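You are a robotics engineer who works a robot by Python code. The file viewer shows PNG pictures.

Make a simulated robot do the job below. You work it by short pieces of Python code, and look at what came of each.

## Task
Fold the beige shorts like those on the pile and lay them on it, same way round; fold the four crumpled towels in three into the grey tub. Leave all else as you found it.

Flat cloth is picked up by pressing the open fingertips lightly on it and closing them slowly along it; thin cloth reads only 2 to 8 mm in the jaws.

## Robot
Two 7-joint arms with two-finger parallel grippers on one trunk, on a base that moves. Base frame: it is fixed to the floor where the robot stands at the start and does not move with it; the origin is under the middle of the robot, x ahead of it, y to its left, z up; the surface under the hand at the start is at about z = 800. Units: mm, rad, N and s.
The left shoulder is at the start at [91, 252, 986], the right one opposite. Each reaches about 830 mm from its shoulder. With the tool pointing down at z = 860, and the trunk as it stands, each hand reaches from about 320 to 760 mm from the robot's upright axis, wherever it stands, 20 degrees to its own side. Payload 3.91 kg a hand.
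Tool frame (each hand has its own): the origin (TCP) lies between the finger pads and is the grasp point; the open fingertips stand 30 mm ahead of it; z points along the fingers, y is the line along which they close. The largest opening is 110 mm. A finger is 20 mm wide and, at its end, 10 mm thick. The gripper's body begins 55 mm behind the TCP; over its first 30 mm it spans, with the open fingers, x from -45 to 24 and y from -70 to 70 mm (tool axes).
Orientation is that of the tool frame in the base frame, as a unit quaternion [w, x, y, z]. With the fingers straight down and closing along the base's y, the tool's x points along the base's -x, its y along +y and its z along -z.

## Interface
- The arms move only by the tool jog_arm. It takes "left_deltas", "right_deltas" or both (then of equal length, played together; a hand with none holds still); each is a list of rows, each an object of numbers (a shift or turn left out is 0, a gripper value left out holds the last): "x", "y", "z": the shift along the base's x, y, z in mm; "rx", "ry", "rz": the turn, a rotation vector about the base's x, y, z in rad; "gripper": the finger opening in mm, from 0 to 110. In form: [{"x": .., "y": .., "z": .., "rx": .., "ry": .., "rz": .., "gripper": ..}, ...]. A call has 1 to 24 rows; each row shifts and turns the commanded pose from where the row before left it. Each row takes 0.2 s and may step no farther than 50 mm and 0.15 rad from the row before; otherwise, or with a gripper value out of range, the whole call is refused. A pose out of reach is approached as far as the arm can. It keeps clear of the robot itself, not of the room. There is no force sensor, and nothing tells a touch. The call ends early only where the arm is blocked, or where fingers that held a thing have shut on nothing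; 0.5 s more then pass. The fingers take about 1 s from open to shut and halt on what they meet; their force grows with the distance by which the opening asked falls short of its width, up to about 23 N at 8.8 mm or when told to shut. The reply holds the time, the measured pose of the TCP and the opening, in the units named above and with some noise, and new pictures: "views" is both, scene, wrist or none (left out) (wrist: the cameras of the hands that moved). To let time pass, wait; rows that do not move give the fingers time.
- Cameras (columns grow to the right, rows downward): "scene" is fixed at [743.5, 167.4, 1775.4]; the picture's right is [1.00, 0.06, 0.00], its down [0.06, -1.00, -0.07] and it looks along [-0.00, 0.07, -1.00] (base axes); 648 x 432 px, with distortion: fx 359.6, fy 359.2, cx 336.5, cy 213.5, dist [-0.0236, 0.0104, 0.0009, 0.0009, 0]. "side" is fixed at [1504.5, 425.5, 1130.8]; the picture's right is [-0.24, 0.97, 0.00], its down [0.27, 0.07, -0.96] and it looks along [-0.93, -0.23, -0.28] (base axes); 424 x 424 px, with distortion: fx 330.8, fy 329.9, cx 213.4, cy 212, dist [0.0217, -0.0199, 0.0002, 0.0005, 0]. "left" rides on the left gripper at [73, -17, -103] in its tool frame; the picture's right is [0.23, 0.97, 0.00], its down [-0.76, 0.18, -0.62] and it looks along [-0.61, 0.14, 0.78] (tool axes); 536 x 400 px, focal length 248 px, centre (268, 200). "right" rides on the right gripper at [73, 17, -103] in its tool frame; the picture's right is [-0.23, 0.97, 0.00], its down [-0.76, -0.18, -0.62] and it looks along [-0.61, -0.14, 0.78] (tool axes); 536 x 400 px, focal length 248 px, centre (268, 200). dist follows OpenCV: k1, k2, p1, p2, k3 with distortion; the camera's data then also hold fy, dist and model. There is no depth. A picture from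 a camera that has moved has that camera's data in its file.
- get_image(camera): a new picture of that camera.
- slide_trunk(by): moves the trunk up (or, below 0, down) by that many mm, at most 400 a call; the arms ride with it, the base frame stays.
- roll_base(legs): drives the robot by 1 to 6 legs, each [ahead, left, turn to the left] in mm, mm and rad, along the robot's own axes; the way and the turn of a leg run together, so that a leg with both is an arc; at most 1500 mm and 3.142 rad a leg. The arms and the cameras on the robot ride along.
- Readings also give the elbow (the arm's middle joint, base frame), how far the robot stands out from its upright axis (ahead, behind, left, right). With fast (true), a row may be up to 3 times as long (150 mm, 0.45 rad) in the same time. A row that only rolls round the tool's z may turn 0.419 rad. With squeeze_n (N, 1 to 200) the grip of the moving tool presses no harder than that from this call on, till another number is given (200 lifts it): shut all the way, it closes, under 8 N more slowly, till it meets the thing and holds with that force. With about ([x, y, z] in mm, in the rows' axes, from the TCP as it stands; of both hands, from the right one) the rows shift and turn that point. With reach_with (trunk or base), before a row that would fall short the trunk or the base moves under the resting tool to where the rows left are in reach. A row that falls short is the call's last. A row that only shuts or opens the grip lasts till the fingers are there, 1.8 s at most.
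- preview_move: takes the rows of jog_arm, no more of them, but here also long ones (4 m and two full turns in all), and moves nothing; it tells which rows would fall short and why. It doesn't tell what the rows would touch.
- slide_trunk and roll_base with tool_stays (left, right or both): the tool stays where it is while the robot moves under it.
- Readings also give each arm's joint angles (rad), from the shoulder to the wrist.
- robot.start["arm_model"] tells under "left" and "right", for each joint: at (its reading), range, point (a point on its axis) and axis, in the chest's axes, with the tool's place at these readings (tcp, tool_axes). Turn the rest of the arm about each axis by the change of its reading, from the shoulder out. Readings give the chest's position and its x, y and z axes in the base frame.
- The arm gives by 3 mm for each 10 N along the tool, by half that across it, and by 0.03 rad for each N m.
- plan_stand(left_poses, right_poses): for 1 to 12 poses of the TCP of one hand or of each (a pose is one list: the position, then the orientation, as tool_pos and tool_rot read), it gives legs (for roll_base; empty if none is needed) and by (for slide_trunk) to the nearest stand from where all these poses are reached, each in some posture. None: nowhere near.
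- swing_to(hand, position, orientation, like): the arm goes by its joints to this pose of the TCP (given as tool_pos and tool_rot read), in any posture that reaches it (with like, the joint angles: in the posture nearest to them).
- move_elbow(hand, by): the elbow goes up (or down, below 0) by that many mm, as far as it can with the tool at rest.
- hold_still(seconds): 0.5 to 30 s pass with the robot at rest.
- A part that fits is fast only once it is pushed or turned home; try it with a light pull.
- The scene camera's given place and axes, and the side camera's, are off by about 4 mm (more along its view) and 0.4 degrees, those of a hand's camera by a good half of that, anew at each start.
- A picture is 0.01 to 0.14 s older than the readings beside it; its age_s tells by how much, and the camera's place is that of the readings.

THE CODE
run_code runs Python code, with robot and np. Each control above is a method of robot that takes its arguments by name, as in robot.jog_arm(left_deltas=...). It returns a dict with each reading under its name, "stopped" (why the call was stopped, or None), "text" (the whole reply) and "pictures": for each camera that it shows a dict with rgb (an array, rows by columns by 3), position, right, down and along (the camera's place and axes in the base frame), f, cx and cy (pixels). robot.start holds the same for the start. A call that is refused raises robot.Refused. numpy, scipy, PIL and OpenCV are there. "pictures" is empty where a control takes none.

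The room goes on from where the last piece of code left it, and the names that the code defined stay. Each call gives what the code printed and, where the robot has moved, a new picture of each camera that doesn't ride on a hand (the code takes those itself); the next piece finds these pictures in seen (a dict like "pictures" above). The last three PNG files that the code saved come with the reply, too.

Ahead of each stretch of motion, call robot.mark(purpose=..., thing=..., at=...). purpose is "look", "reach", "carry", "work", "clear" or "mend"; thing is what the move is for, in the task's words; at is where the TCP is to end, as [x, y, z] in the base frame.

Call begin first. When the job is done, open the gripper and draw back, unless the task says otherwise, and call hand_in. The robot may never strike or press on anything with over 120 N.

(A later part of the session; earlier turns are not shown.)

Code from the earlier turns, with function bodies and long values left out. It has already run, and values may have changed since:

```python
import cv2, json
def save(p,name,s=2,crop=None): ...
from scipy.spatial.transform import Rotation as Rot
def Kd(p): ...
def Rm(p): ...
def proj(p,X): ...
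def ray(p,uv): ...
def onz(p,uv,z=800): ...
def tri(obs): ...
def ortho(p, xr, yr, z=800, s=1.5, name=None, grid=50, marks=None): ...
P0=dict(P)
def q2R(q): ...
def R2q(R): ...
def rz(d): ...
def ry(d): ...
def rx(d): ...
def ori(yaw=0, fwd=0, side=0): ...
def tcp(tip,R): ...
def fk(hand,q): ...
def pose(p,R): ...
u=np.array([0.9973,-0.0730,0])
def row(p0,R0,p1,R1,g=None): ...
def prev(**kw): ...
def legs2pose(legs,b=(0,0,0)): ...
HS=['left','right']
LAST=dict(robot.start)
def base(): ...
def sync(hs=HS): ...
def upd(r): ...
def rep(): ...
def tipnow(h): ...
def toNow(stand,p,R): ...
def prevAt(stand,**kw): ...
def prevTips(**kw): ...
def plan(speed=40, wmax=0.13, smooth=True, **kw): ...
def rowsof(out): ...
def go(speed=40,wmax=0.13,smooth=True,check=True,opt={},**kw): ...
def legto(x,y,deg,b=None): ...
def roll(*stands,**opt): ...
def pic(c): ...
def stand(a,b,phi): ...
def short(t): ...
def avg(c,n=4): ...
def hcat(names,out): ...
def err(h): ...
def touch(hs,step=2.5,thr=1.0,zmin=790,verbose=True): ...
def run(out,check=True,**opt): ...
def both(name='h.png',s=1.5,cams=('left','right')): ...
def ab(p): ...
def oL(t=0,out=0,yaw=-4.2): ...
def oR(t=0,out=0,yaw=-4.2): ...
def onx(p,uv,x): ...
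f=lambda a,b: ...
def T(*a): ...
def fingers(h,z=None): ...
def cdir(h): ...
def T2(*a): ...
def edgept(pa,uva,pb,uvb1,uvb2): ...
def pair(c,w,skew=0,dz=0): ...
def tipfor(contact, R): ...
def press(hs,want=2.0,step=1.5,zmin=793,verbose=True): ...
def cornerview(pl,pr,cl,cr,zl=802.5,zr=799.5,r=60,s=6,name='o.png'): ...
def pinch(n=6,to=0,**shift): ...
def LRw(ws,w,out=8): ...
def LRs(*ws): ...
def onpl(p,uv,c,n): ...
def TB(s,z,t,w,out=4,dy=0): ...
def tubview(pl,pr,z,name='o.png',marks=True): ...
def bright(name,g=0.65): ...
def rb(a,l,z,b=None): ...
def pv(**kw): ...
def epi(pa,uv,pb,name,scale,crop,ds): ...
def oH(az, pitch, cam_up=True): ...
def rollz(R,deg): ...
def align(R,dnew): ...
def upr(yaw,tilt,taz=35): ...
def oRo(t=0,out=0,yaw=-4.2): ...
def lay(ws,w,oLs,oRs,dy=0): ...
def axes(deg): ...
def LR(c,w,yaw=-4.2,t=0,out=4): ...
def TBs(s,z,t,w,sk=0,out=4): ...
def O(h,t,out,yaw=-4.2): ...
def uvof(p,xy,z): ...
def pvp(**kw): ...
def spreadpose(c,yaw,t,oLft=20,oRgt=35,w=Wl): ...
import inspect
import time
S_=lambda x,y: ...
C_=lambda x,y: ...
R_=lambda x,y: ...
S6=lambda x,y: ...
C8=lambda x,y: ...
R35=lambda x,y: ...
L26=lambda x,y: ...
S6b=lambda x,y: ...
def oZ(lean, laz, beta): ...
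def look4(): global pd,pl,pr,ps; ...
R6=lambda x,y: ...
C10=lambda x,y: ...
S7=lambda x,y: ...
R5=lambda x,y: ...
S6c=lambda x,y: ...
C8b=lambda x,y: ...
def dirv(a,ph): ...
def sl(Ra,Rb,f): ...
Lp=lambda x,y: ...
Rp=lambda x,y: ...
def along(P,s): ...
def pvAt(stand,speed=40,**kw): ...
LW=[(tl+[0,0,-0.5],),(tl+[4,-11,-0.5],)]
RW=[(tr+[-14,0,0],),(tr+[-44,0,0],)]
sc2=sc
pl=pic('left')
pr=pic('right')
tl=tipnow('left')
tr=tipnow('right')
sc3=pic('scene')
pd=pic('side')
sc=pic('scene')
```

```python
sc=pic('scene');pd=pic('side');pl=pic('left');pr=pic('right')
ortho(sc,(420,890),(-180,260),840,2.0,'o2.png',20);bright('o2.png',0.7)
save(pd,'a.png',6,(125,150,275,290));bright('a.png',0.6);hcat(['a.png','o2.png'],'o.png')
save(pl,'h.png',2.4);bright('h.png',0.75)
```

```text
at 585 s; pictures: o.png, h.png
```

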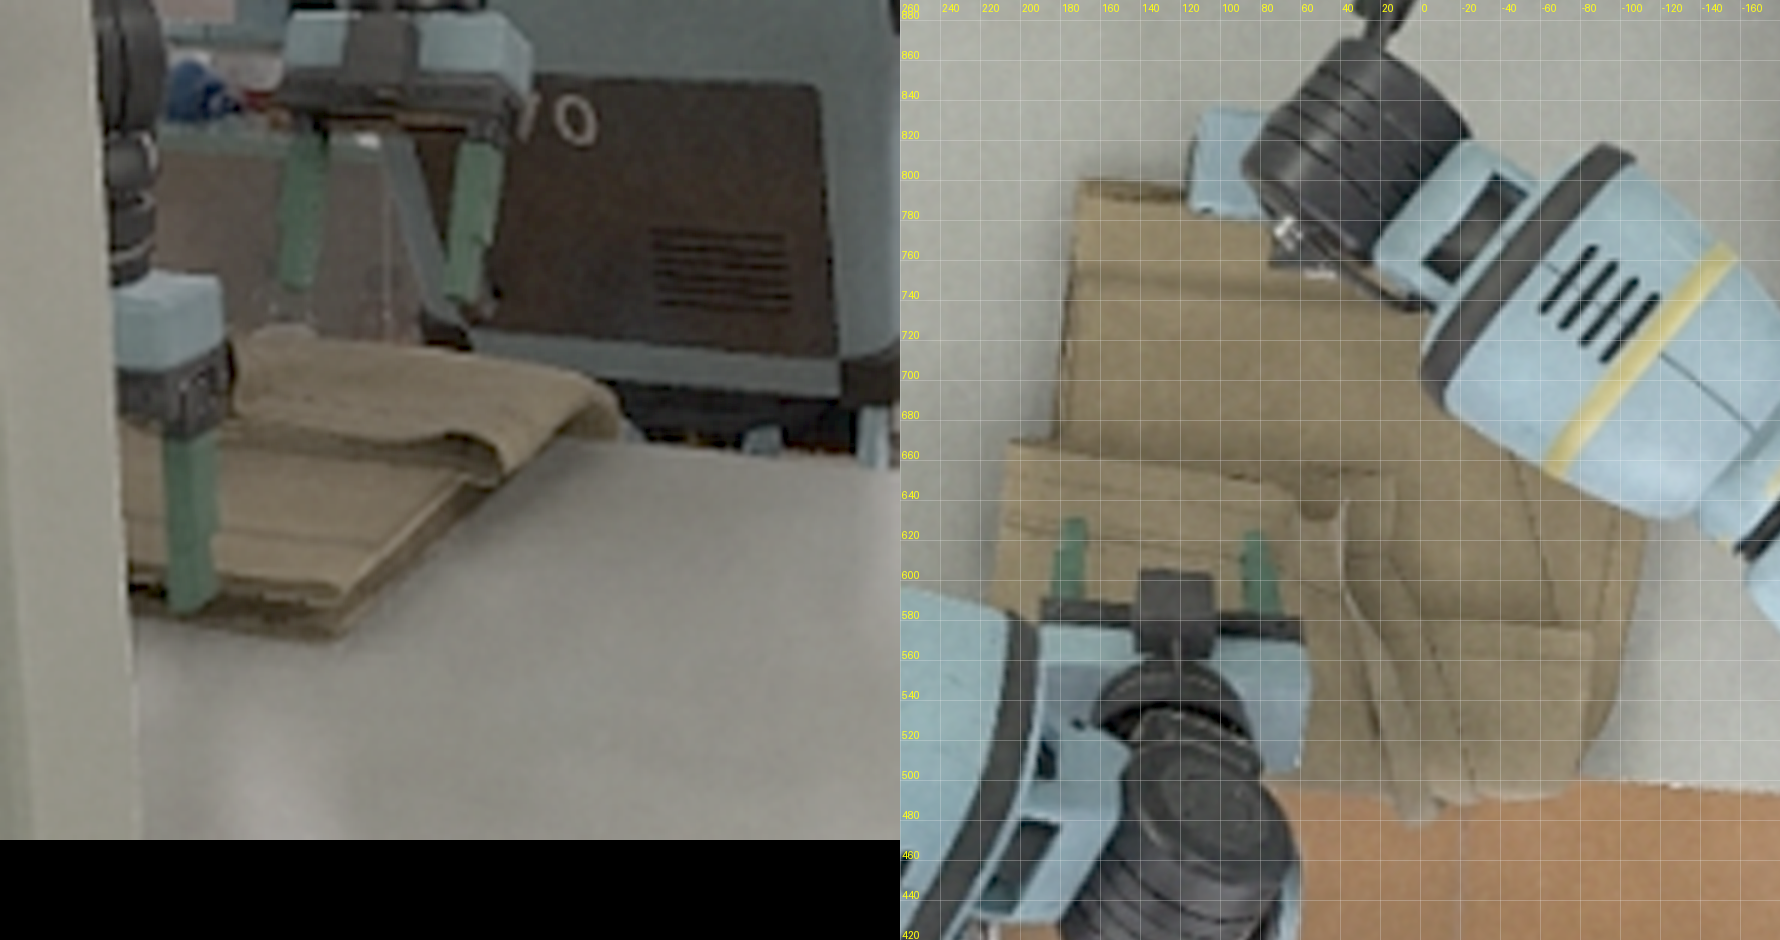

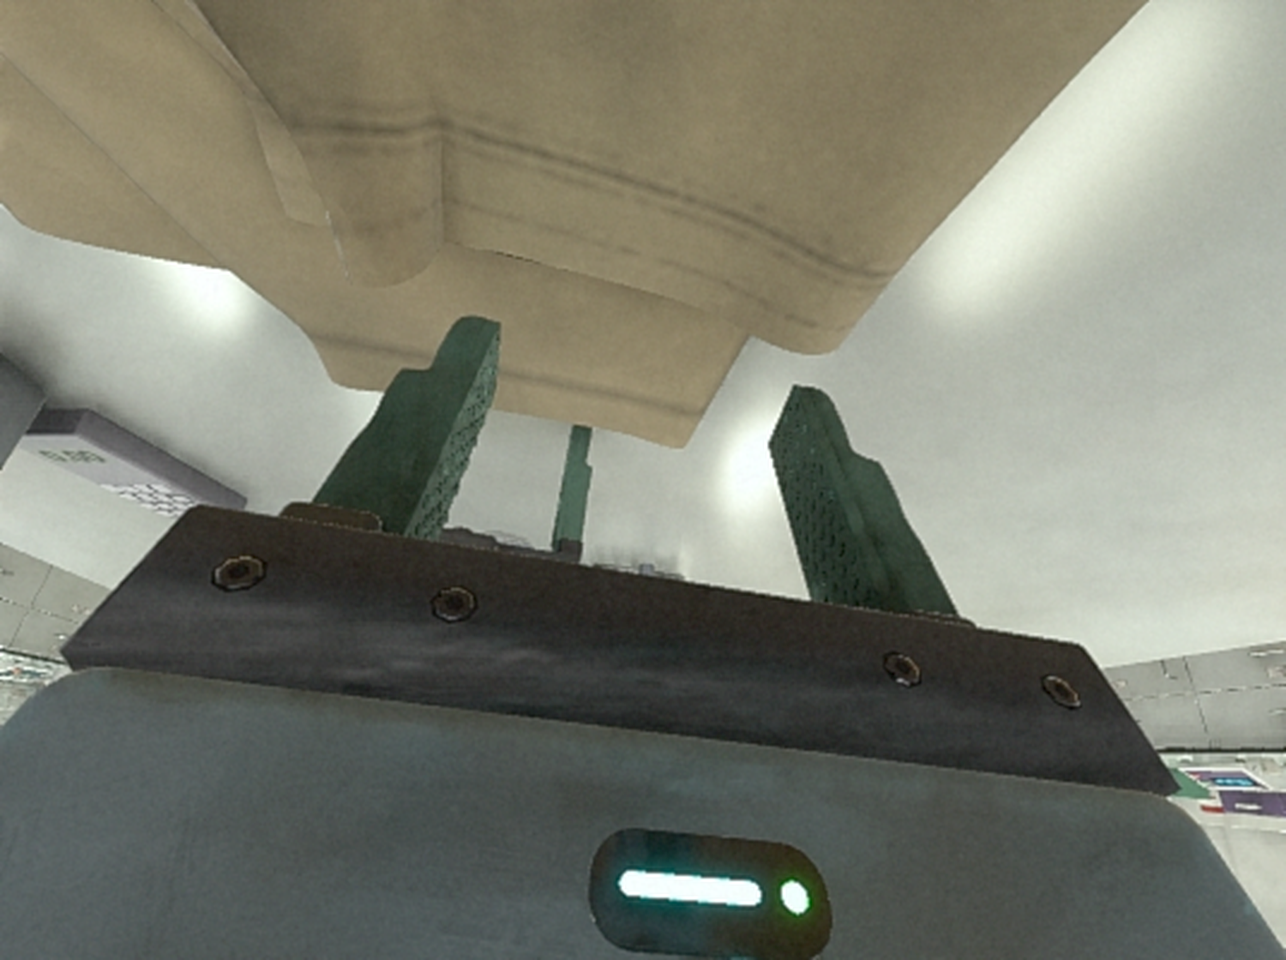

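```python
time.sleep(0.5)
pl2=pic('left')
def shiftof(a,b,box):
    A=cv2.cvtColor(a['rgb'],cv2.COLOR_RGB2GRAY).astype(np.float32)[box[1]:box[3],box[0]:box[2]];B=cv2.cvtColor(b['rgb'],cv2.COLOR_RGB2GRAY).astype(np.float32)[box[1]:box[3],box[0]:box[2]]
    A=cv2.GaussianBlur(A,(0,0),1.2);B=cv2.GaussianBlur(B,(0,0),1.2);M=np.eye(2,3,dtype=np.float32)
    cc,M=cv2.findTransformECC(A,B,M,cv2.MOTION_TRANSLATION,(3,60,1e-5));return M[:,2].round(2),round(cc,3)
print(shiftof(pl,pl2,(300,90,390,155)),shiftof(pl,pl2,(120,30,220,125)))
```

```text
(array([-0.04,  0.03], dtype=float32), 1.0) (array([0.05, 0.01], dtype=float32), 0.993)
at 585 s; pictures: none, as the robot has not moved
```

```python
r1=robot.get_image(camera='left');time.sleep(0.6);r2=robot.get_image(camera='left')
print(r1.get('clock'),r2.get('clock'),r1['text'][:200])
print(shiftof(pl,r2['pictures']['left'],(300,90,390,155)),shiftof(pl,r2['pictures']['left'],(120,30,220,125)))
```

```text
None None taken
(array([ 0.01, -0.  ], dtype=float32), 1.0) (array([ 0.04, -0.01], dtype=float32), 0.993)
at 585 s; pictures: none, as the robot has not moved
```

```python
found={}
def scan(n,o,d=0):
    if isinstance(o,dict):
        if 'rgb' in o and 'position' in o: found[n]=o
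        elif d<2:
            for k,x in o.items(): scan(n+'.'+str(k),x,d+1)
    elif isinstance(o,(list,tuple)) and d<2 and len(o)<20:
        for i,x in enumerate(o): scan(n+'.%d'%i,x,d+1)
for n,o in list(globals().items()):
    if n not in('found',): scan(n,o)
scan('start',robot.start['pictures'])
for n,p in found.items():
    if p['position'][0]<560: print(n,np.round(p['position']),np.round(p['along'],2))
save(np.concatenate([P0['left']['rgb'],P0['right']['rgb']],1),'h.png',1.7);bright('h.png',0.7)
```

```text
P.left [ 433.  236. 1140.] [ 0.61  0.14 -0.78]
P.right [ 430.  -70. 1052.] [ 0.61 -0.15 -0.78]
P0.left [ 433.  236. 1140.] [ 0.61  0.14 -0.78]
P0.right [ 430.  -70. 1052.] [ 0.61 -0.15 -0.78]
L [ 433.  236. 1140.] [ 0.61  0.14 -0.78]
LAST.pictures.right [ 430.  -70. 1052.] [ 0.61 -0.15 -0.78]
LAST.pictures.left [ 433.  236. 1140.] [ 0.61  0.14 -0.78]
pl [508. 120. 991.] [ 0.9   0.08 -0.44]
pl2 [508. 120. 991.] [ 0.9   0.08 -0.44]
S0 [ 430.  -70. 1052.] [ 0.61 -0.15 -0.78]
r2.pictures.left [508. 120. 991.] [ 0.9   0.08 -0.44]
r1.pictures.left [508. 120. 991.] [ 0.9   0.08 -0.44]
start.right [ 430.  -70. 1052.] [ 0.61 -0.15 -0.78]
start.left [ 433.  236. 1140.] [ 0.61  0.14 -0.78]
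at 585 s; pictures: h.png
```

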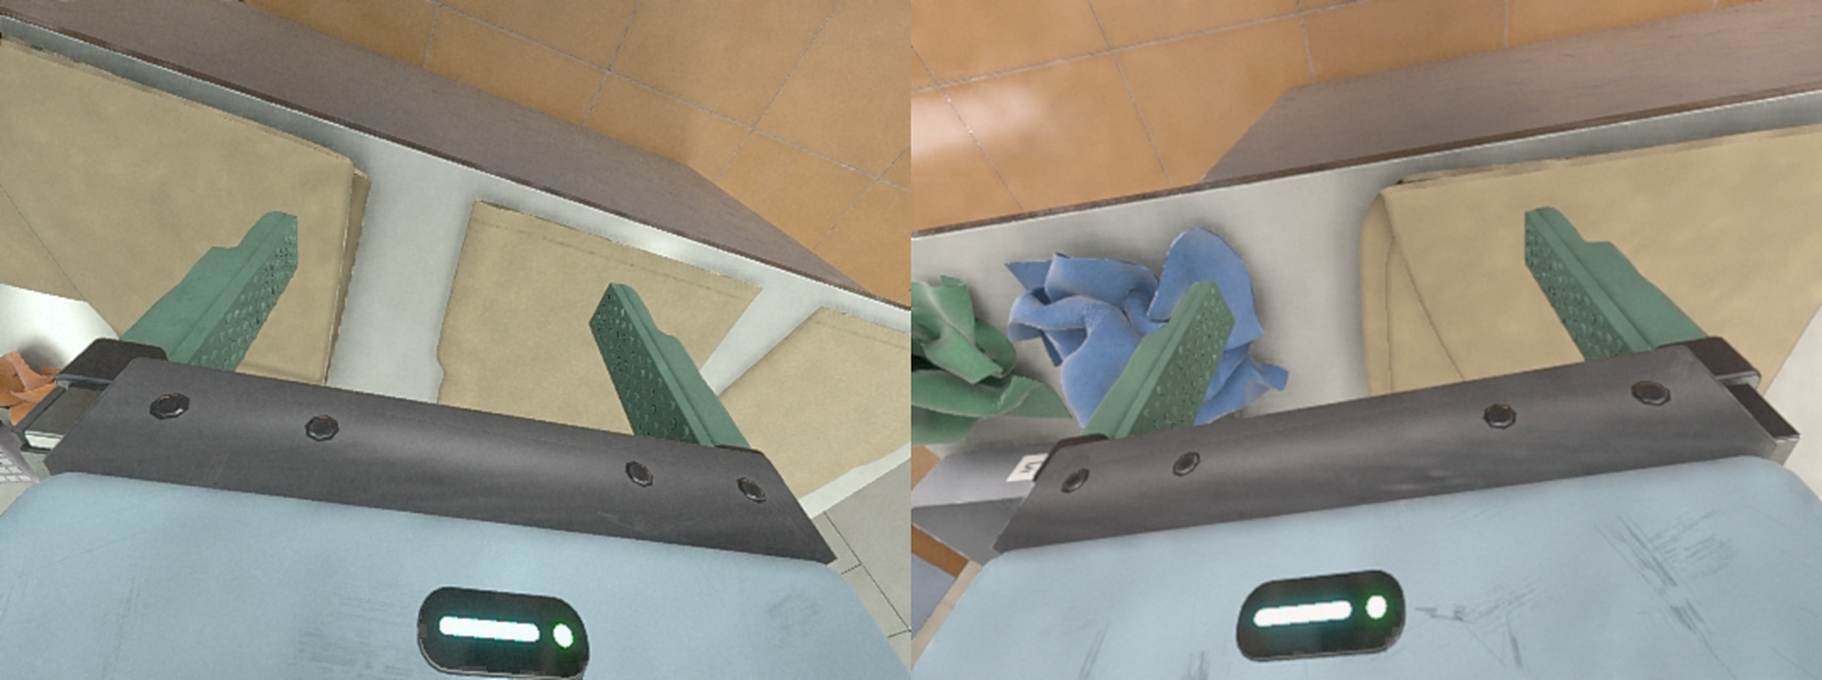

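```python
pL0,pR0=P0['left'],P0['right']
print('plinth foot',onz(pL0,np.array([[430,68],[688,165]])/1.7,0).round(),onz(pR0,np.array([[1288-911,88],[1500-911,48]])/1.7,0).round())
e=onz(pL0,np.array([[455,167],[200,82]])/1.7,800);print('top edge',e.round(),onz(pR0,np.array([[1400-911,157]])/1.7,800).round())
print('slab bottom',onpl(pL0,np.array([458,158])/1.7,e[0],u).round())
save(pR0,'h.png',5,(130,30,400,150));bright('h.png',0.6)
```

```text
plinth foot [[561. 201.   0.]
 [616. 894.   0.]] [[ 527. -269.    0.]
 [ 562.  180.    0.]]
top edge [[530. 257. 800.]
 [516.  71. 800.]] [[500. -67. 800.]]
slab bottom [531. 259. 773.]
at 585 s; pictures: h.png
```

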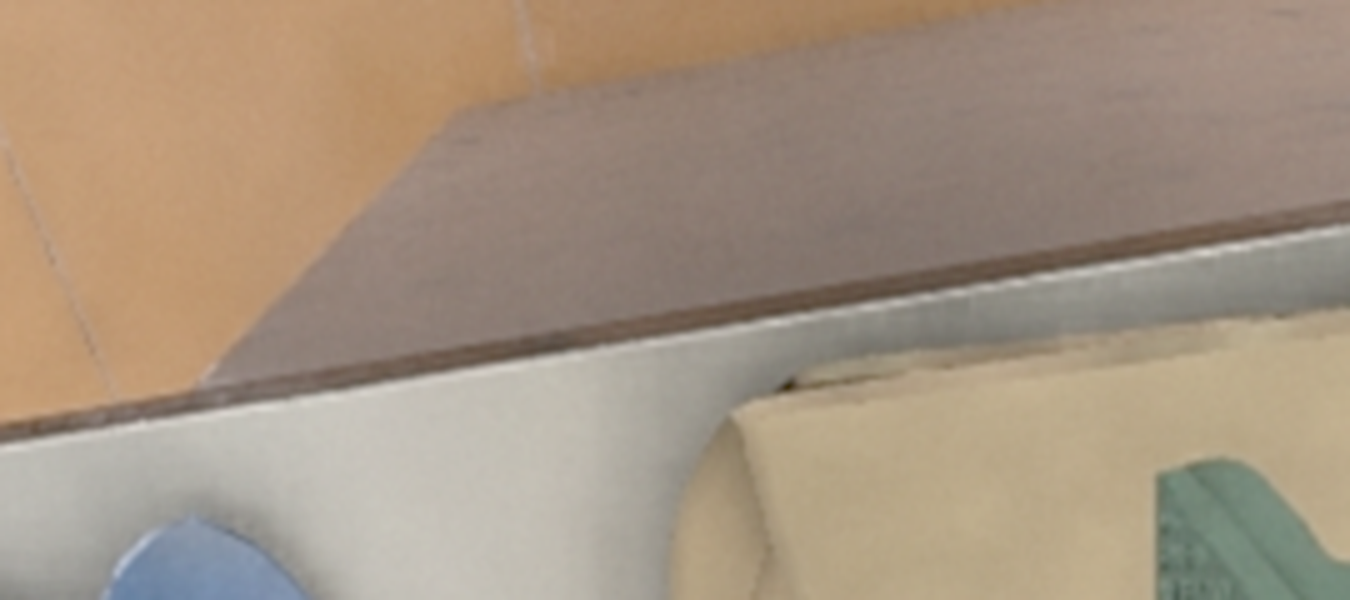

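```python
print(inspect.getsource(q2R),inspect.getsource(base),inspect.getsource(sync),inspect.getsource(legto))
def pose7(t,R):
    q=R.as_quat();return [float(x) for x in tcp(np.array(t,float),R)]+[float(q[3]),float(q[0]),float(q[1]),float(q[2])]
def both2(c,t,out,w=215,yaw=-4.2):
    u_,v_=axes(yaw);c=np.array(c,float);return (c+v_*w/2,oL(t,out,yaw)),(c-v_*w/2,oR(t,out,yaw))
for nm,ws in dict(grasp=[((497,92,715),130,35),((497,92,765),130,35)],all=[((497,92,715),130,35),((497,92,765),130,35),((420,97,850),90,35),((780,50,1105),45,35),((535,62,852),45,35)]).items():
    P=[both2(*w) for w in ws]
    r=robot.plan_stand(left_poses=[pose7(*p[0]) for p in P],right_poses=[pose7(*p[1]) for p in P]);print(nm,r['text'])
```

```text
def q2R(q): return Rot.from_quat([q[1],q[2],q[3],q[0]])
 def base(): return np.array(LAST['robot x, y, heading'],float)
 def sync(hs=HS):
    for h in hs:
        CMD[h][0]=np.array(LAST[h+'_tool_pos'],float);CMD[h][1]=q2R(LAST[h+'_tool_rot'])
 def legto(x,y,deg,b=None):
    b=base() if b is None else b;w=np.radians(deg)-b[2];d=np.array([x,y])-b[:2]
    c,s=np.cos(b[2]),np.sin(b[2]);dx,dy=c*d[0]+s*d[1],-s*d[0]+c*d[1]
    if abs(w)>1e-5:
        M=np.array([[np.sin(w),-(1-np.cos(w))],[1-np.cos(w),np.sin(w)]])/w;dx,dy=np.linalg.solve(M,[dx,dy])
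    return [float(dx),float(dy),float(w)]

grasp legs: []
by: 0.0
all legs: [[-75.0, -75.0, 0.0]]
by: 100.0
at 585 s; pictures: scene, side
```

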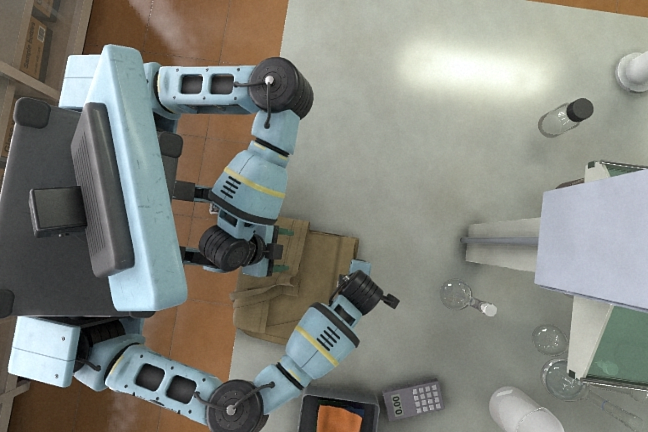

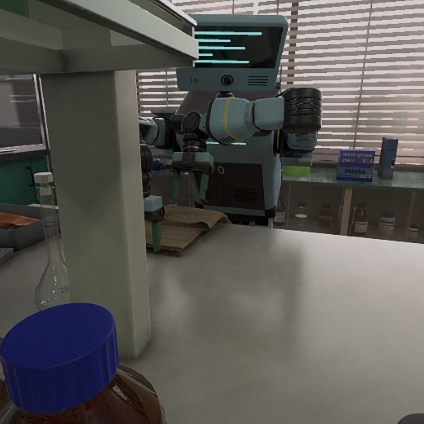

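```python
from scipy.optimize import least_squares
AM=robot.start['arm_model']
def FK(h,q,chest=None):
    m=AM[h];R=Rot.identity();t=np.zeros(3);pts=[]
    for i in range(7):
        a=np.array(m['axis'][i]);p=np.array(m['point'][i]);pts.append(R.apply(p)+t)
        Ri=Rot.from_rotvec(a/np.linalg.norm(a)*(q[i]-m['at'][i]));t=R.apply(p-Ri.apply(p))+t;R=R*Ri
    P=R.apply(m['tcp'])+t;Rt=R*Rot.from_matrix(np.array(m['tool_axes']).T)
    c,Rc=chest if chest else (np.array(LAST['chest position']),Rot.from_matrix(np.array(LAST['chest axes']).T))
    return Rc.apply(P)+c,Rc*Rt,Rc.apply(np.array(pts))+c
for h in HS:
    P,R_,pts=FK(h,LAST[h+'_joint angles']);print(h,(P-LAST[h+'_tool_pos']).round(1),(R_*q2R(LAST[h+'_tool_rot']).inv()).magnitude().round(3),pts[3].round(),LAST[h+'_elbow'],pts[1].round(),pts[5].round())
def IKs(h,tip,R,n=30,seed=0):
    rg=np.array(AM[h]['range']);rs=np.random.RandomState(seed);sol=[]
    P=tcp(np.array(tip,float),R)
    for _ in range(n):
        q0=rg[:,0]+(rg[:,1]-rg[:,0])*rs.uniform(0.1,0.9,7)
        f=lambda q:(lambda a:np.r_[(a[0]-P)/200,(a[1]*R.inv()).as_rotvec()])(FK(h,q))
        r=least_squares(f,q0,bounds=(rg[:,0]+0.03,rg[:,1]-0.03),max_nfev=40)
        if r.cost<1e-6: sol.append(r.x)
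    return sol
def path2(ws):
    P=[both2(*w) for w in ws];return dict(left=[p[0] for p in P],right=[p[1] for p in P])
for ST in ((110,115,-4.2),(60,120,-4.2),(10,125,-4.2)):
    ws=[((ST[0]+440,90,950),30,25,340),((440,96,800),85,35,300),((470,94,705),130,35),((497,92,765),130,35),((420,97,850),90,35),((560,80,1020),55,35),((780,50,1105),45,35),((535,62,852),45,35)]
    a=path2(ws)
    print(ST,pvAt(ST,left=a['left'][:4]),'\n   ',pvAt(ST,right=a['right'][:4]))
```

```text
Traceback (most recent call last):
  File "code235", line 12, in <module>
    P,R_,pts=FK(h,LAST[h+'_joint angles']);print(h,(P-LAST[h+'_tool_pos']).round(1),(R_*q2R(LAST[h+'_tool_rot']).inv()).magnitude().round(3),pts[3].round(),LAST[h+'_elbow'],pts[1].round(),pts[5].round())
                                                                                    ^^^^^^^^^^^^^^^^^^^^^^^^^^^^^^^^^^^^^^^^^^^^^^^^^^^^^
AttributeError: 'float' object has no attribute 'round'
at 585 s; pictures: none, as the robot has not moved
```

```python
for h in HS:
    P,R_,pts=FK(h,LAST[h+'_joint angles']);print(h,(P-LAST[h+'_tool_pos']).round(1),round(float((R_*q2R(LAST[h+'_tool_rot']).inv()).magnitude()),3),pts[3].round(),LAST[h+'_elbow'],pts[1].round(),pts[5].round())
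def IKs(h,tip,R,n=30,seed=0):
    rg=np.array(AM[h]['range']);rs=np.random.RandomState(seed);sol=[]
    P=tcp(np.array(tip,float),R)
    for _ in range(n):
        q0=rg[:,0]+(rg[:,1]-rg[:,0])*rs.uniform(0.1,0.9,7)
        f=lambda q:(lambda a:np.r_[(a[0]-P)/200,(a[1]*R.inv()).as_rotvec()])(FK(h,q))
        r=least_squares(f,q0,bounds=(rg[:,0]+0.03,rg[:,1]-0.03),max_nfev=40)
        if r.cost<1e-6: sol.append(r.x)
    return sol
def path2(ws):
    P=[both2(*w) for w in ws];return dict(left=[p[0] for p in P],right=[p[1] for p in P])
for ST in ((110,115,-4.2),(60,120,-4.2),(10,125,-4.2)):
    ws=[((ST[0]+440,90,950),30,25,340),((440,96,800),85,35,300),((470,94,705),130,35),((497,92,765),130,35)]
    a=path2(ws)
    print(ST,pvAt(ST,left=a['left']),'\n   ',pvAt(ST,right=a['right']))
ST=(60,120,-4.2)
for w in (((497,92,765),130,35),((420,97,850),90,35)):
    t_,R_=toNow(ST,*both2(*w)[0]);b=base()
    sol=IKs('left',t_,R_,24)
    for q in sorted(sol,key=lambda q:FK('left',q)[2][3][2]):
        e=FK('left',q)[2][3];print(w[1],q.round(2),(e-[b[0]-ST[0],b[1]-ST[1],0]).round())
```

```text
left [-0.2 -0.7  0.4] 0.002 [ 630.  426. 1138.] [630.9, 426.9, 1138.1] [ 307.  435. 1056.] [ 536.  135. 1102.]
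right [-0.6  0.4 -0.1] 0.002 [ 593. -145. 1110.] [594.0, -144.7, 1110.1] [ 273.  -68. 1056.] [ 806.   65. 1031.]
(110, 115, -4.2) (28, 'left hand would fall short: row 12, 13, 14, 15, 16, 17, 18, 19, 20, 21, 22, 23, 24 (row 12: joint 4 at its end (1 is at the shoulder); short by 27.0 mm and 0.14 rad; another posture of the arm reaches the last pose; with reach_with the robot looks for a place from which the rows are in reach)') 
    (30, 'right hand would fall short: row 12, 13, 14, 15, 16, 17, 18, 19, 20, 21, 22, 23, 24 (row 12: joint 4 at its end (1 is at the shoulder); short by 4.0 mm and 0.035 rad; another posture of the arm reaches the last pose; with reach_with the robot looks for a place from which the rows are in reach)')
(60, 120, -4.2) (28, 'left hand would fall short: row 12, 13, 14, 15, 16, 17, 18, 19, 20, 21, 22, 23, 24 (row 12: joint 4 at its end (1 is at the shoulder); short by 22.0 mm and 0.122 rad; another posture of the arm reaches the last pose; with reach_with the robot looks for a place from which the rows are in reach)') 
    (30, 'right hand would fall short: row 13, 14, 15, 16, 17, 18, 19, 20, 21, 22, 23, 24 (row 13: joint 4 at its end (1 is at the shoulder); short by 23.0 mm and 0.122 rad; another posture of the arm reaches the last pose; with reach_with the robot looks for a place from which the rows are in reach)')
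(10, 125, -4.2) (28, 'left hand would fall short: row 12, 13, 14, 15, 16, 17, 18, 19, 20, 21, 22, 23, 24 (row 12: joint 4 at its end (1 is at the shoulder); short by 16.0 mm and 0.105 rad; another posture of the arm reaches the last pose; with reach_with the robot looks for a place from which the rows are in reach)') 
    (30, 'right hand would fall short: row 13, 14, 15, 16, 17, 18, 19, 20, 21, 22, 23, 24 (row 13: joint 4 at its end (1 is at the shoulder); short by 17.0 mm and 0.105 rad; another posture of the arm reaches the last pose; with reach_with the robot looks for a place from which the rows are in reach)')
130 [ 0.26  0.09 -0.12  1.72 -0.6   0.93  1.9 ] [ 83. 396. 731.]
130 [ 0.27  0.16 -0.19  1.72 -0.49  0.89  1.81] [ 88. 417. 733.]
130 [ 0.26 -0.2   0.15  1.72  2.17 -1.15 -0.99] [ 80. 309. 735.]
130 [ 0.27 -0.25  0.2   1.72  2.11 -1.19 -0.96] [ 82. 294. 738.]
130 [ 0.29 -0.31  0.27  1.72  2.04 -1.26 -0.92] [ 87. 275. 741.]
130 [ 0.29 -0.32  0.27  1.72  2.04 -1.26 -0.92] [ 87. 273. 742.]
130 [ 0.53  0.62 -0.79  1.72  0.44  0.88  1.09] [175. 539. 772.]
130 [ 0.54  0.63 -0.81  1.72  0.46  0.88  1.07] [179. 541. 774.]
130 [ 0.59  0.66 -0.89  1.72  0.55  0.91  1.01] [191. 549. 780.]
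130 [ 0.62  0.68 -0.93  1.72 -2.55 -0.93 -2.17] [198. 553. 784.]
130 [ 0.71  0.72 -1.07  1.72 -2.43 -0.98 -2.25] [219. 561. 794.]
130 [ 0.72  0.73 -1.08  1.72  0.72  0.99  0.88] [221. 562. 795.]
130 [ 0.79  0.75 -1.19  1.72 -2.34 -1.03 -2.32] [237. 567. 804.]
130 [ 0.81  0.76 -1.21  1.72 -2.32 -1.04 -2.33] [240. 568. 805.]
130 [ 0.92  0.78 -1.36  1.72 -2.22 -1.11 -2.39] [262. 571. 817.]
130 [ 1.01  0.79 -1.5   1.72 -2.14 -1.17 -2.44] [280. 572. 827.]
at 585 s; pictures: scene, side
```

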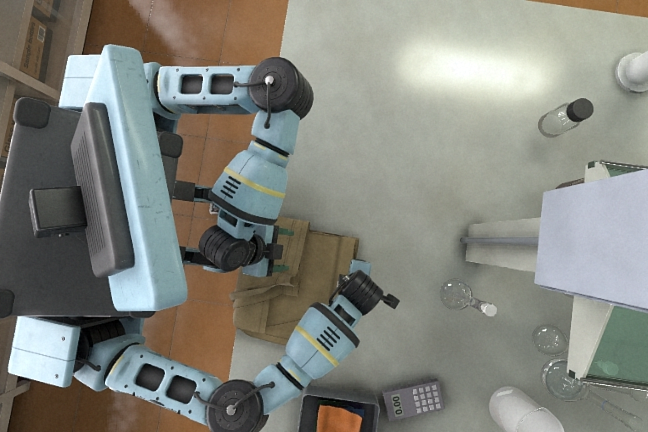

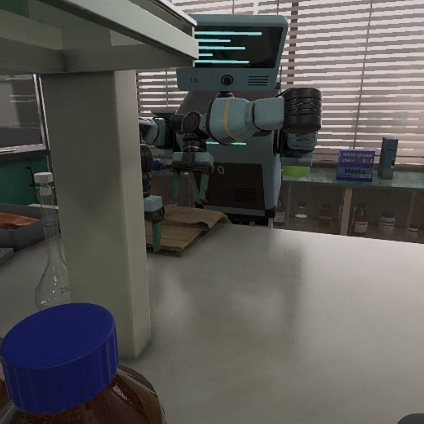

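```python
for ST in ((-30,128,-4.2),(-70,131,-4.2)):
  for out_,tg in ((35,130),(22,130)):
    ws=[((ST[0]+500,90,950),30,20,320),((440,96,800),85,out_,260),((470,94,705),tg,out_),((497,92,765),tg,out_),((465,94,820),105,out_),((480,92,920),72,out_),((560,85,1030),55,out_),((680,75,1115),50,out_)]
    a=path2(ws)
    print(ST,out_,tg,pvAt(ST,left=a['left']),'\n   ',pvAt(ST,right=a['right']))
```

```text
(-30, 128, -4.2) 35 130 (43, 'every row is in reach') 
    (45, 'every row is in reach')
(-30, 128, -4.2) 22 130 (43, 'left hand would fall short: row 9, 10, 11, 12, 13, 19, 20, 21, 22, 23, 24 (row 9: joint 4 at its end (1 is at the shoulder); short by 18.0 mm and 0.105 rad; another posture of the arm reaches the last pose; with reach_with the robot looks for a place from which the rows are in reach)') 
    (45, 'right hand would fall short: row 10, 11, 12, 13, 14, 15, 16, 17, 18, 19, 20, 21 (row 10: joint 4 at its end (1 is at the shoulder); short by 23.0 mm and 0.122 rad; another posture of the arm reaches the last pose; with reach_with the robot looks for a place from which the rows are in reach)')
(-70, 131, -4.2) 35 130 (43, 'every row is in reach') 
    (45, 'every row is in reach')
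(-70, 131, -4.2) 22 130 (43, 'left hand would fall short: row 10, 20, 21, 22, 23, 24 (row 10: joint 4, 5 at its end (1 is at the shoulder); short by 9.0 mm and 0.052 rad; another posture of the arm reaches the last pose; with reach_with the robot looks for a place from which the rows are in reach)') 
    (45, 'right hand would fall short: row 11, 12, 13, 14, 19, 20, 21, 22, 23, 24 (row 11: joint 4, 5 at its end (1 is at the shoulder); short by 44.0 mm and 0.227 rad; another posture of the arm reaches the last pose; with reach_with the robot looks for a place from which the rows are in reach)')
at 585 s; pictures: scene, side
```

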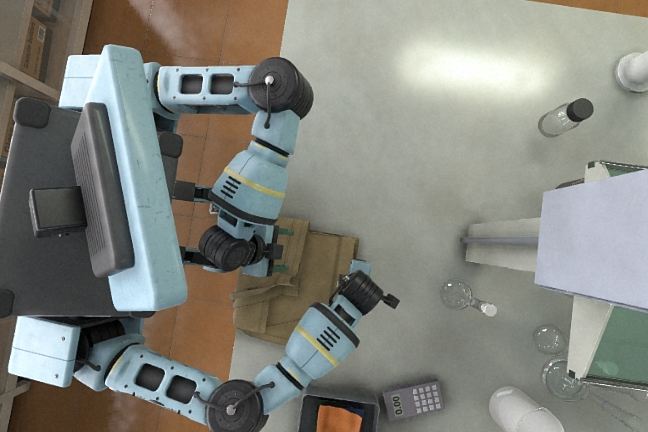

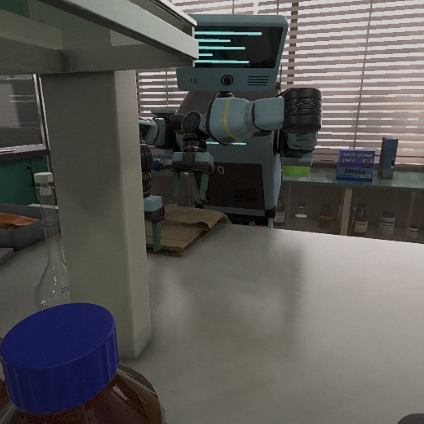

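```python
def waistx():
    s=pic('scene');im=ortho(s,(560,760),(192,202),840,2.0).astype(float).mean(1)
    c=im[:,0]-im[:,2];thr=(c[:30].mean()+c.max())/2
    return 760-np.argmax(c>thr)/2,s
print('waist x',waistx()[0])
tr=tipnow('right');tl=tipnow('left')
HL,HR=both2(rb(500,0,955),30,20,330)
LW=[(tl+[0,4,6],None,70),(tl+[30,70,35],oZ(28,-15,-150),60),(HL[0],HL[1],48)]
RW=[(tr+[10,0,3],None,80),(tr+[4,-12,95],oZ(8,-4,15),66),(HR[0],HR[1],48)]
print(pv(speed=[10,35,40],left=LW,right=RW))
robot.mark(purpose='mend',thing='beige shorts, slid towards the bench edge',at=[float(x) for x in tcp(*HR)])
go(speed=[10,35,40],left=LW,right=RW);rep()
wx,sc=waistx();print('waist x',wx)
ortho(sc,(420,890),(-180,260),831,2.0,'o.png',20,marks=[(792,170),(776,-20),(697,-109),(681,-126)]);bright('o.png',0.7)
```

```text
waist x 668.5
(17, 'every row is in reach')
left tip [724.7 323.5 954.7] err [ 1.1  1.  -0.3] [-0.001 -0.002 -0.006] gap 47.6 q [ 2.18  1.02 -1.34  2.25 -1.74  1.25 -0.4 ] elb [523.0, 690.0, 1069.9]
right tip [699.7  -6.  955.4] err [0.2 0.5 0.4] [-0.005 -0.001  0.003] gap 49.2 q [ 2.62  1.   -1.83  2.26 -1.68  1.03 -0.32] elb [441.1, -343.0, 1142.0]
base [212.6, 190.6, -0.065] chest [273.7, 185.2, 1065.7] t 588.7 stopped None
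waist x 666.0
at 589 s; pictures: scene, side, o.png
```

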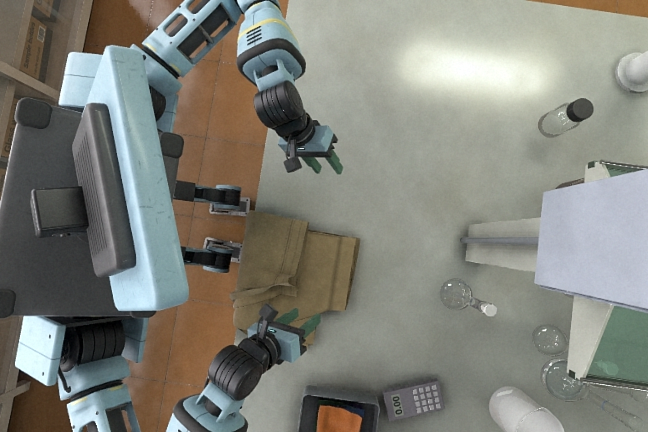

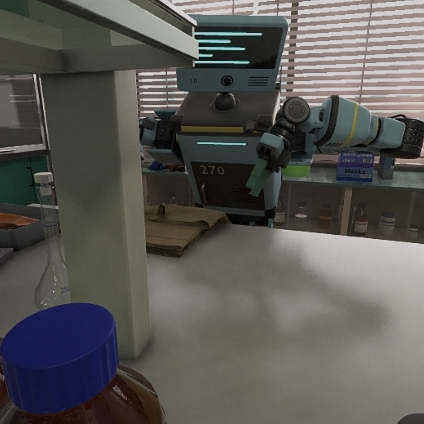

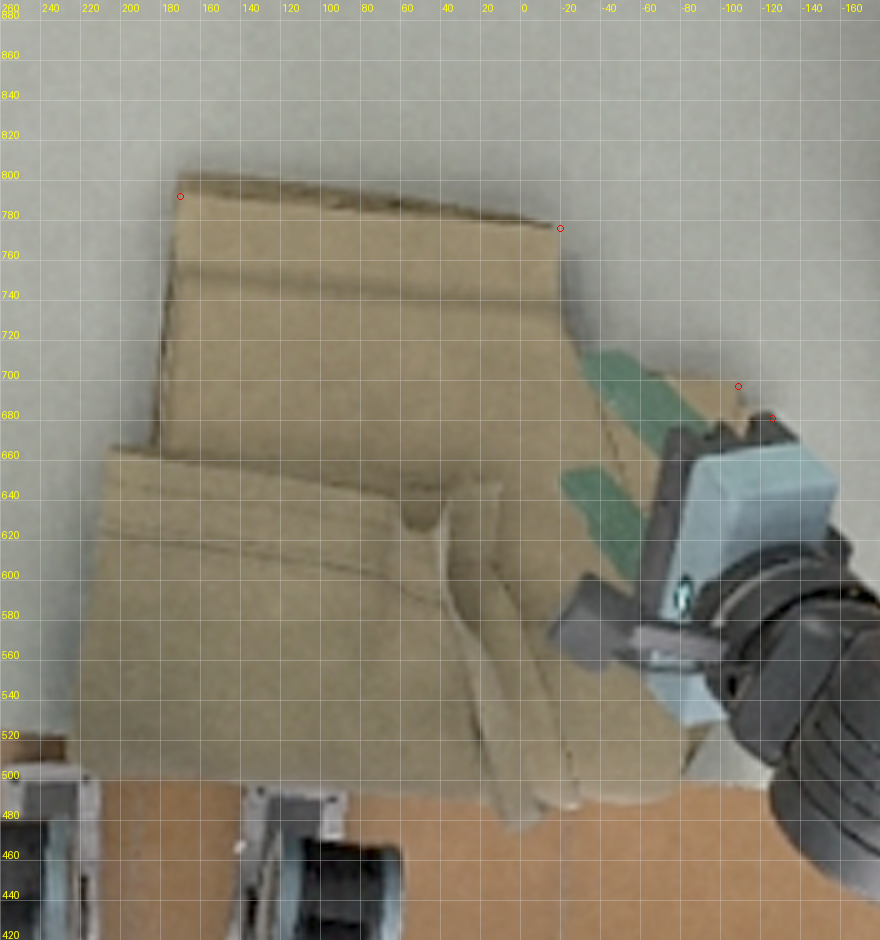

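```python
a1=pic('right');t1_=LAST['clock'];w1,s1=waistx()
upd(robot.hold_still(seconds=1.0))
a2=pic('right');w2,s2=waistx();print(t1_,LAST['clock'],w1,w2)
o1_=ortho(a1,(540,700),(0,140),850,3.0,'o1.png',20);o2_=ortho(a2,(540,700),(0,140),850,3.0,'o2.png',20);hcat(['o1.png','o2.png'],'o.png');bright('o.png',0.7)
print(np.array(shiftof({'rgb':o1_},{'rgb':o2_},(120,100,380,400))[0])/3)
q1=ortho(s1,(600,720),(150,240),840,3.0);q2=ortho(s2,(600,720),(150,240),840,3.0);print(np.array(shiftof({'rgb':q1},{'rgb':q2},(60,120,150,260))[0])/3)
```

```text
588.7 589.7 666.5 666.0
[0.26666668 0.22333334]
[0.36666667 0.08666667]
at 590 s; pictures: scene, side, o.png
```

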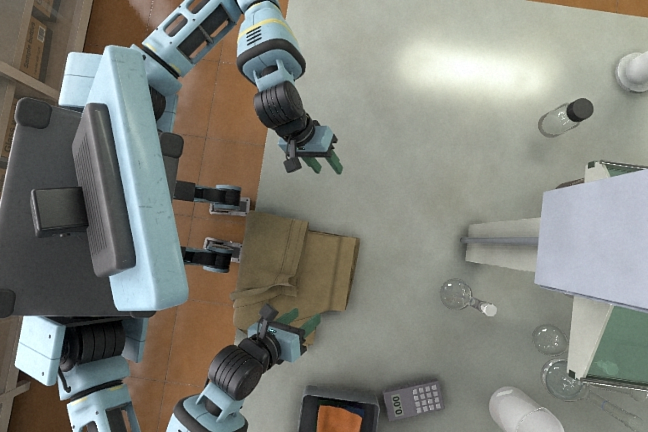

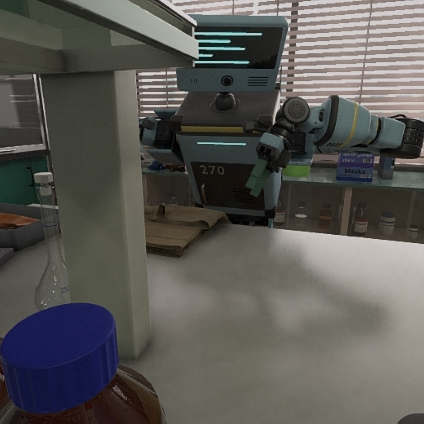

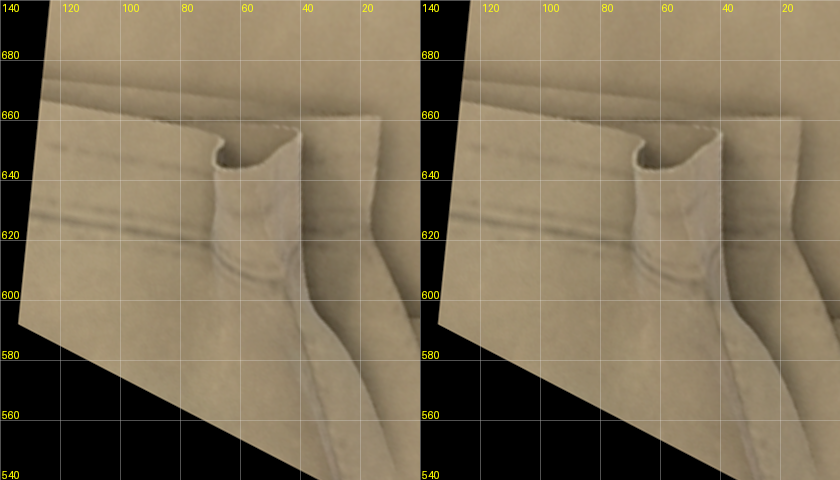

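```python
robot.mark(purpose='mend',thing='beige shorts: hanging fold',at=[440.,200.,680.])
roll((-50,132,-4.2));rep();print('waist x',waistx()[0])
a=path2([((440,98,800),85,35,290),((455,97,690),130,35,236)])
print(pv(**a))
```

```text
left tip [459.2 262.  954.8] err [0. 0. 0.] [0. 0. 0.] gap 47.6 q [ 2.18  1.02 -1.34  2.25 -1.75  1.25 -0.39] elb [261.1, 629.9, 1070.1]
right tip [432.1 -67.4 955.5] err [0. 0. 0.] [0. 0. 0.] gap 49.2 q [ 2.62  0.99 -1.83  2.26 -1.68  1.03 -0.32] elb [171.9, -402.2, 1142.1]
base [-52.3, 130.0, -0.075] chest [7.3, 126.7, 1065.7] t 592.0 stopped None
waist x 665.5
(14, 'every row is in reach')
at 592 s; pictures: scene, side
```

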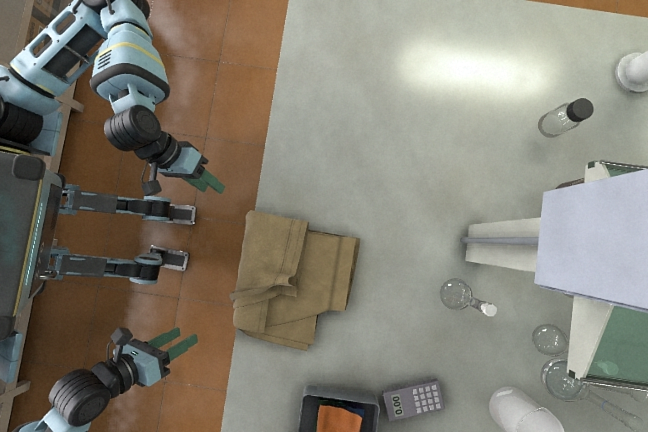

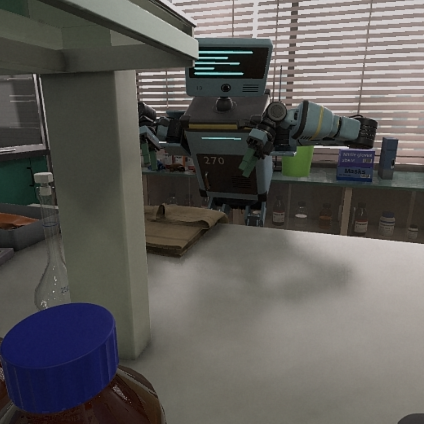

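```python
pl=pic('left');pr=pic('right');plA,prA=pl,pr
save(np.concatenate([pl['rgb'],pr['rgb']],1),'h.png',1.7);bright('h.png',0.7)
print(pl['position'],pr['position'])
```

```text
[ 397.1  242.6 1093.4] [ 373.4  -39.6 1093.5]
at 592 s; pictures: h.png
```

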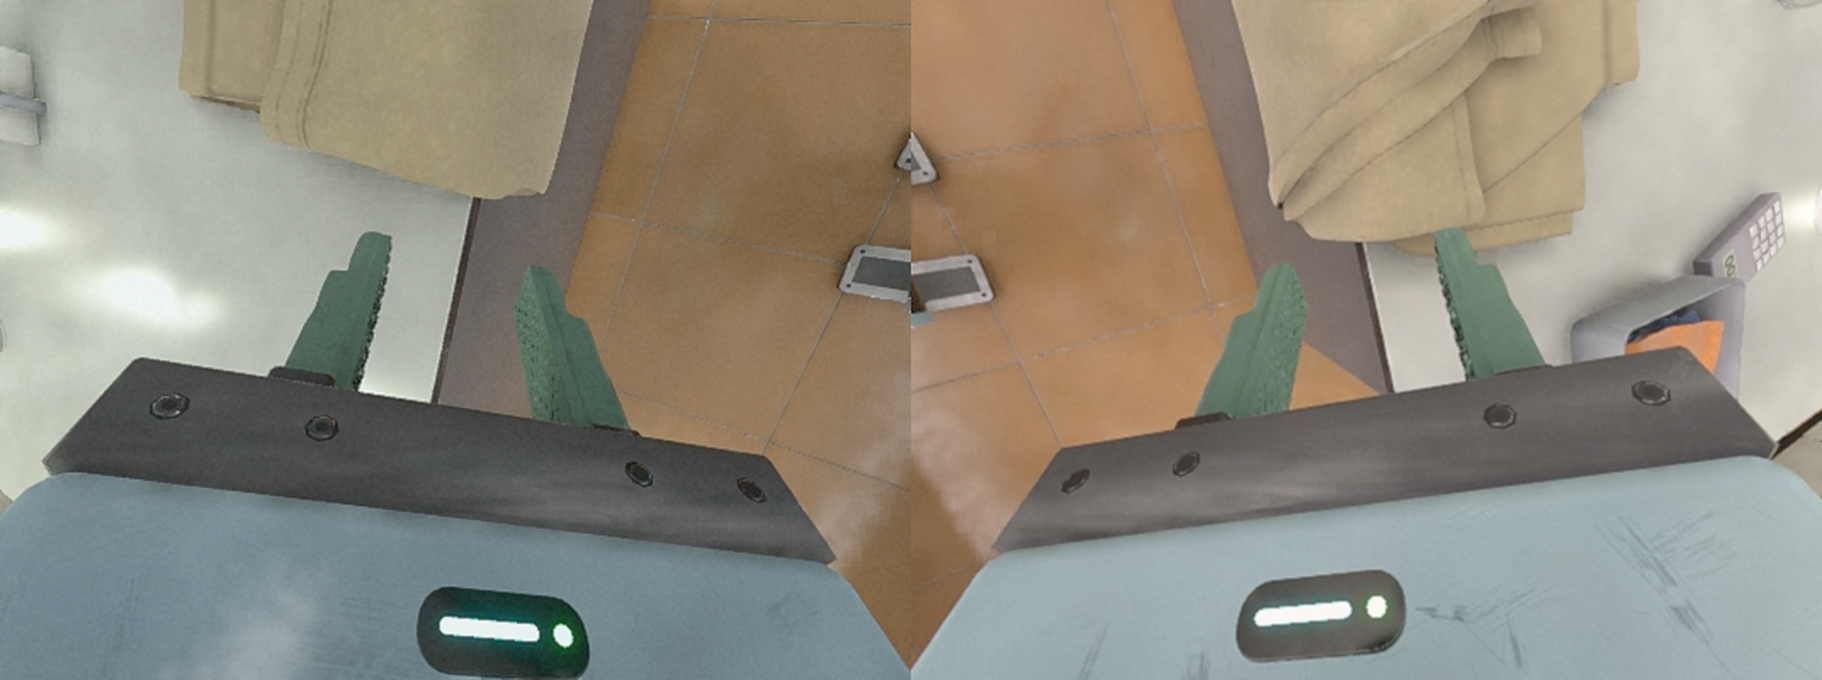

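```python
for x in (485,500,515): print(x,onpl(plA,np.array([545,192])/1.7,np.array([x,220,0.]),u).round(),onpl(prA,np.array([1280-911,207])/1.7,np.array([x,220,0.]),u).round())
a=path2([((432,100,800),85,35,290),((445,99,685),130,35,236)])
print(pv(**a))
robot.mark(purpose='mend',thing='beige shorts: hanging fold',at=[float(x) for x in tcp(*a['left'][-1])])
go(**a);rep();print('waist x',waistx()[0])
pl=pic('left');pr=pic('right')
save(np.concatenate([pl['rgb'],pr['rgb']],1),'h.png',1.7);bright('h.png',0.7)
print(pl['position'],pr['position'])
```

```text
485 [484. 213. 754.] [466. -37. 740.]
500 [499. 208. 697.] [481. -36. 682.]
515 [514. 203. 640.] [496. -36. 625.]
(14, 'every row is in reach')
left tip [452.9 216.7 685.4] err [-0.7 -0.   0.3] [-0.001 -0.003  0.   ] gap 47.6 q [ 0.7   0.42 -0.77  1.2  -2.88 -1.1  -1.83] elb [112.1, 488.0, 746.9]
right tip [435.7 -18.1 685.4] err [-0.6  0.7  0.3] [ 0.002 -0.001 -0.   ] gap 49.2 q [ 0.7   0.4  -0.77  1.2  -2.88 -1.09 -1.84] elb [59.2, -240.1, 745.0]
base [-52.8, 130.0, -0.075] chest [6.9, 126.8, 1065.8] t 598.1 stopped None
waist x 665.5
[328.2 241.3 601.4] [308.1 -26.  601.1]
at 598 s; pictures: scene, side, h.png
```

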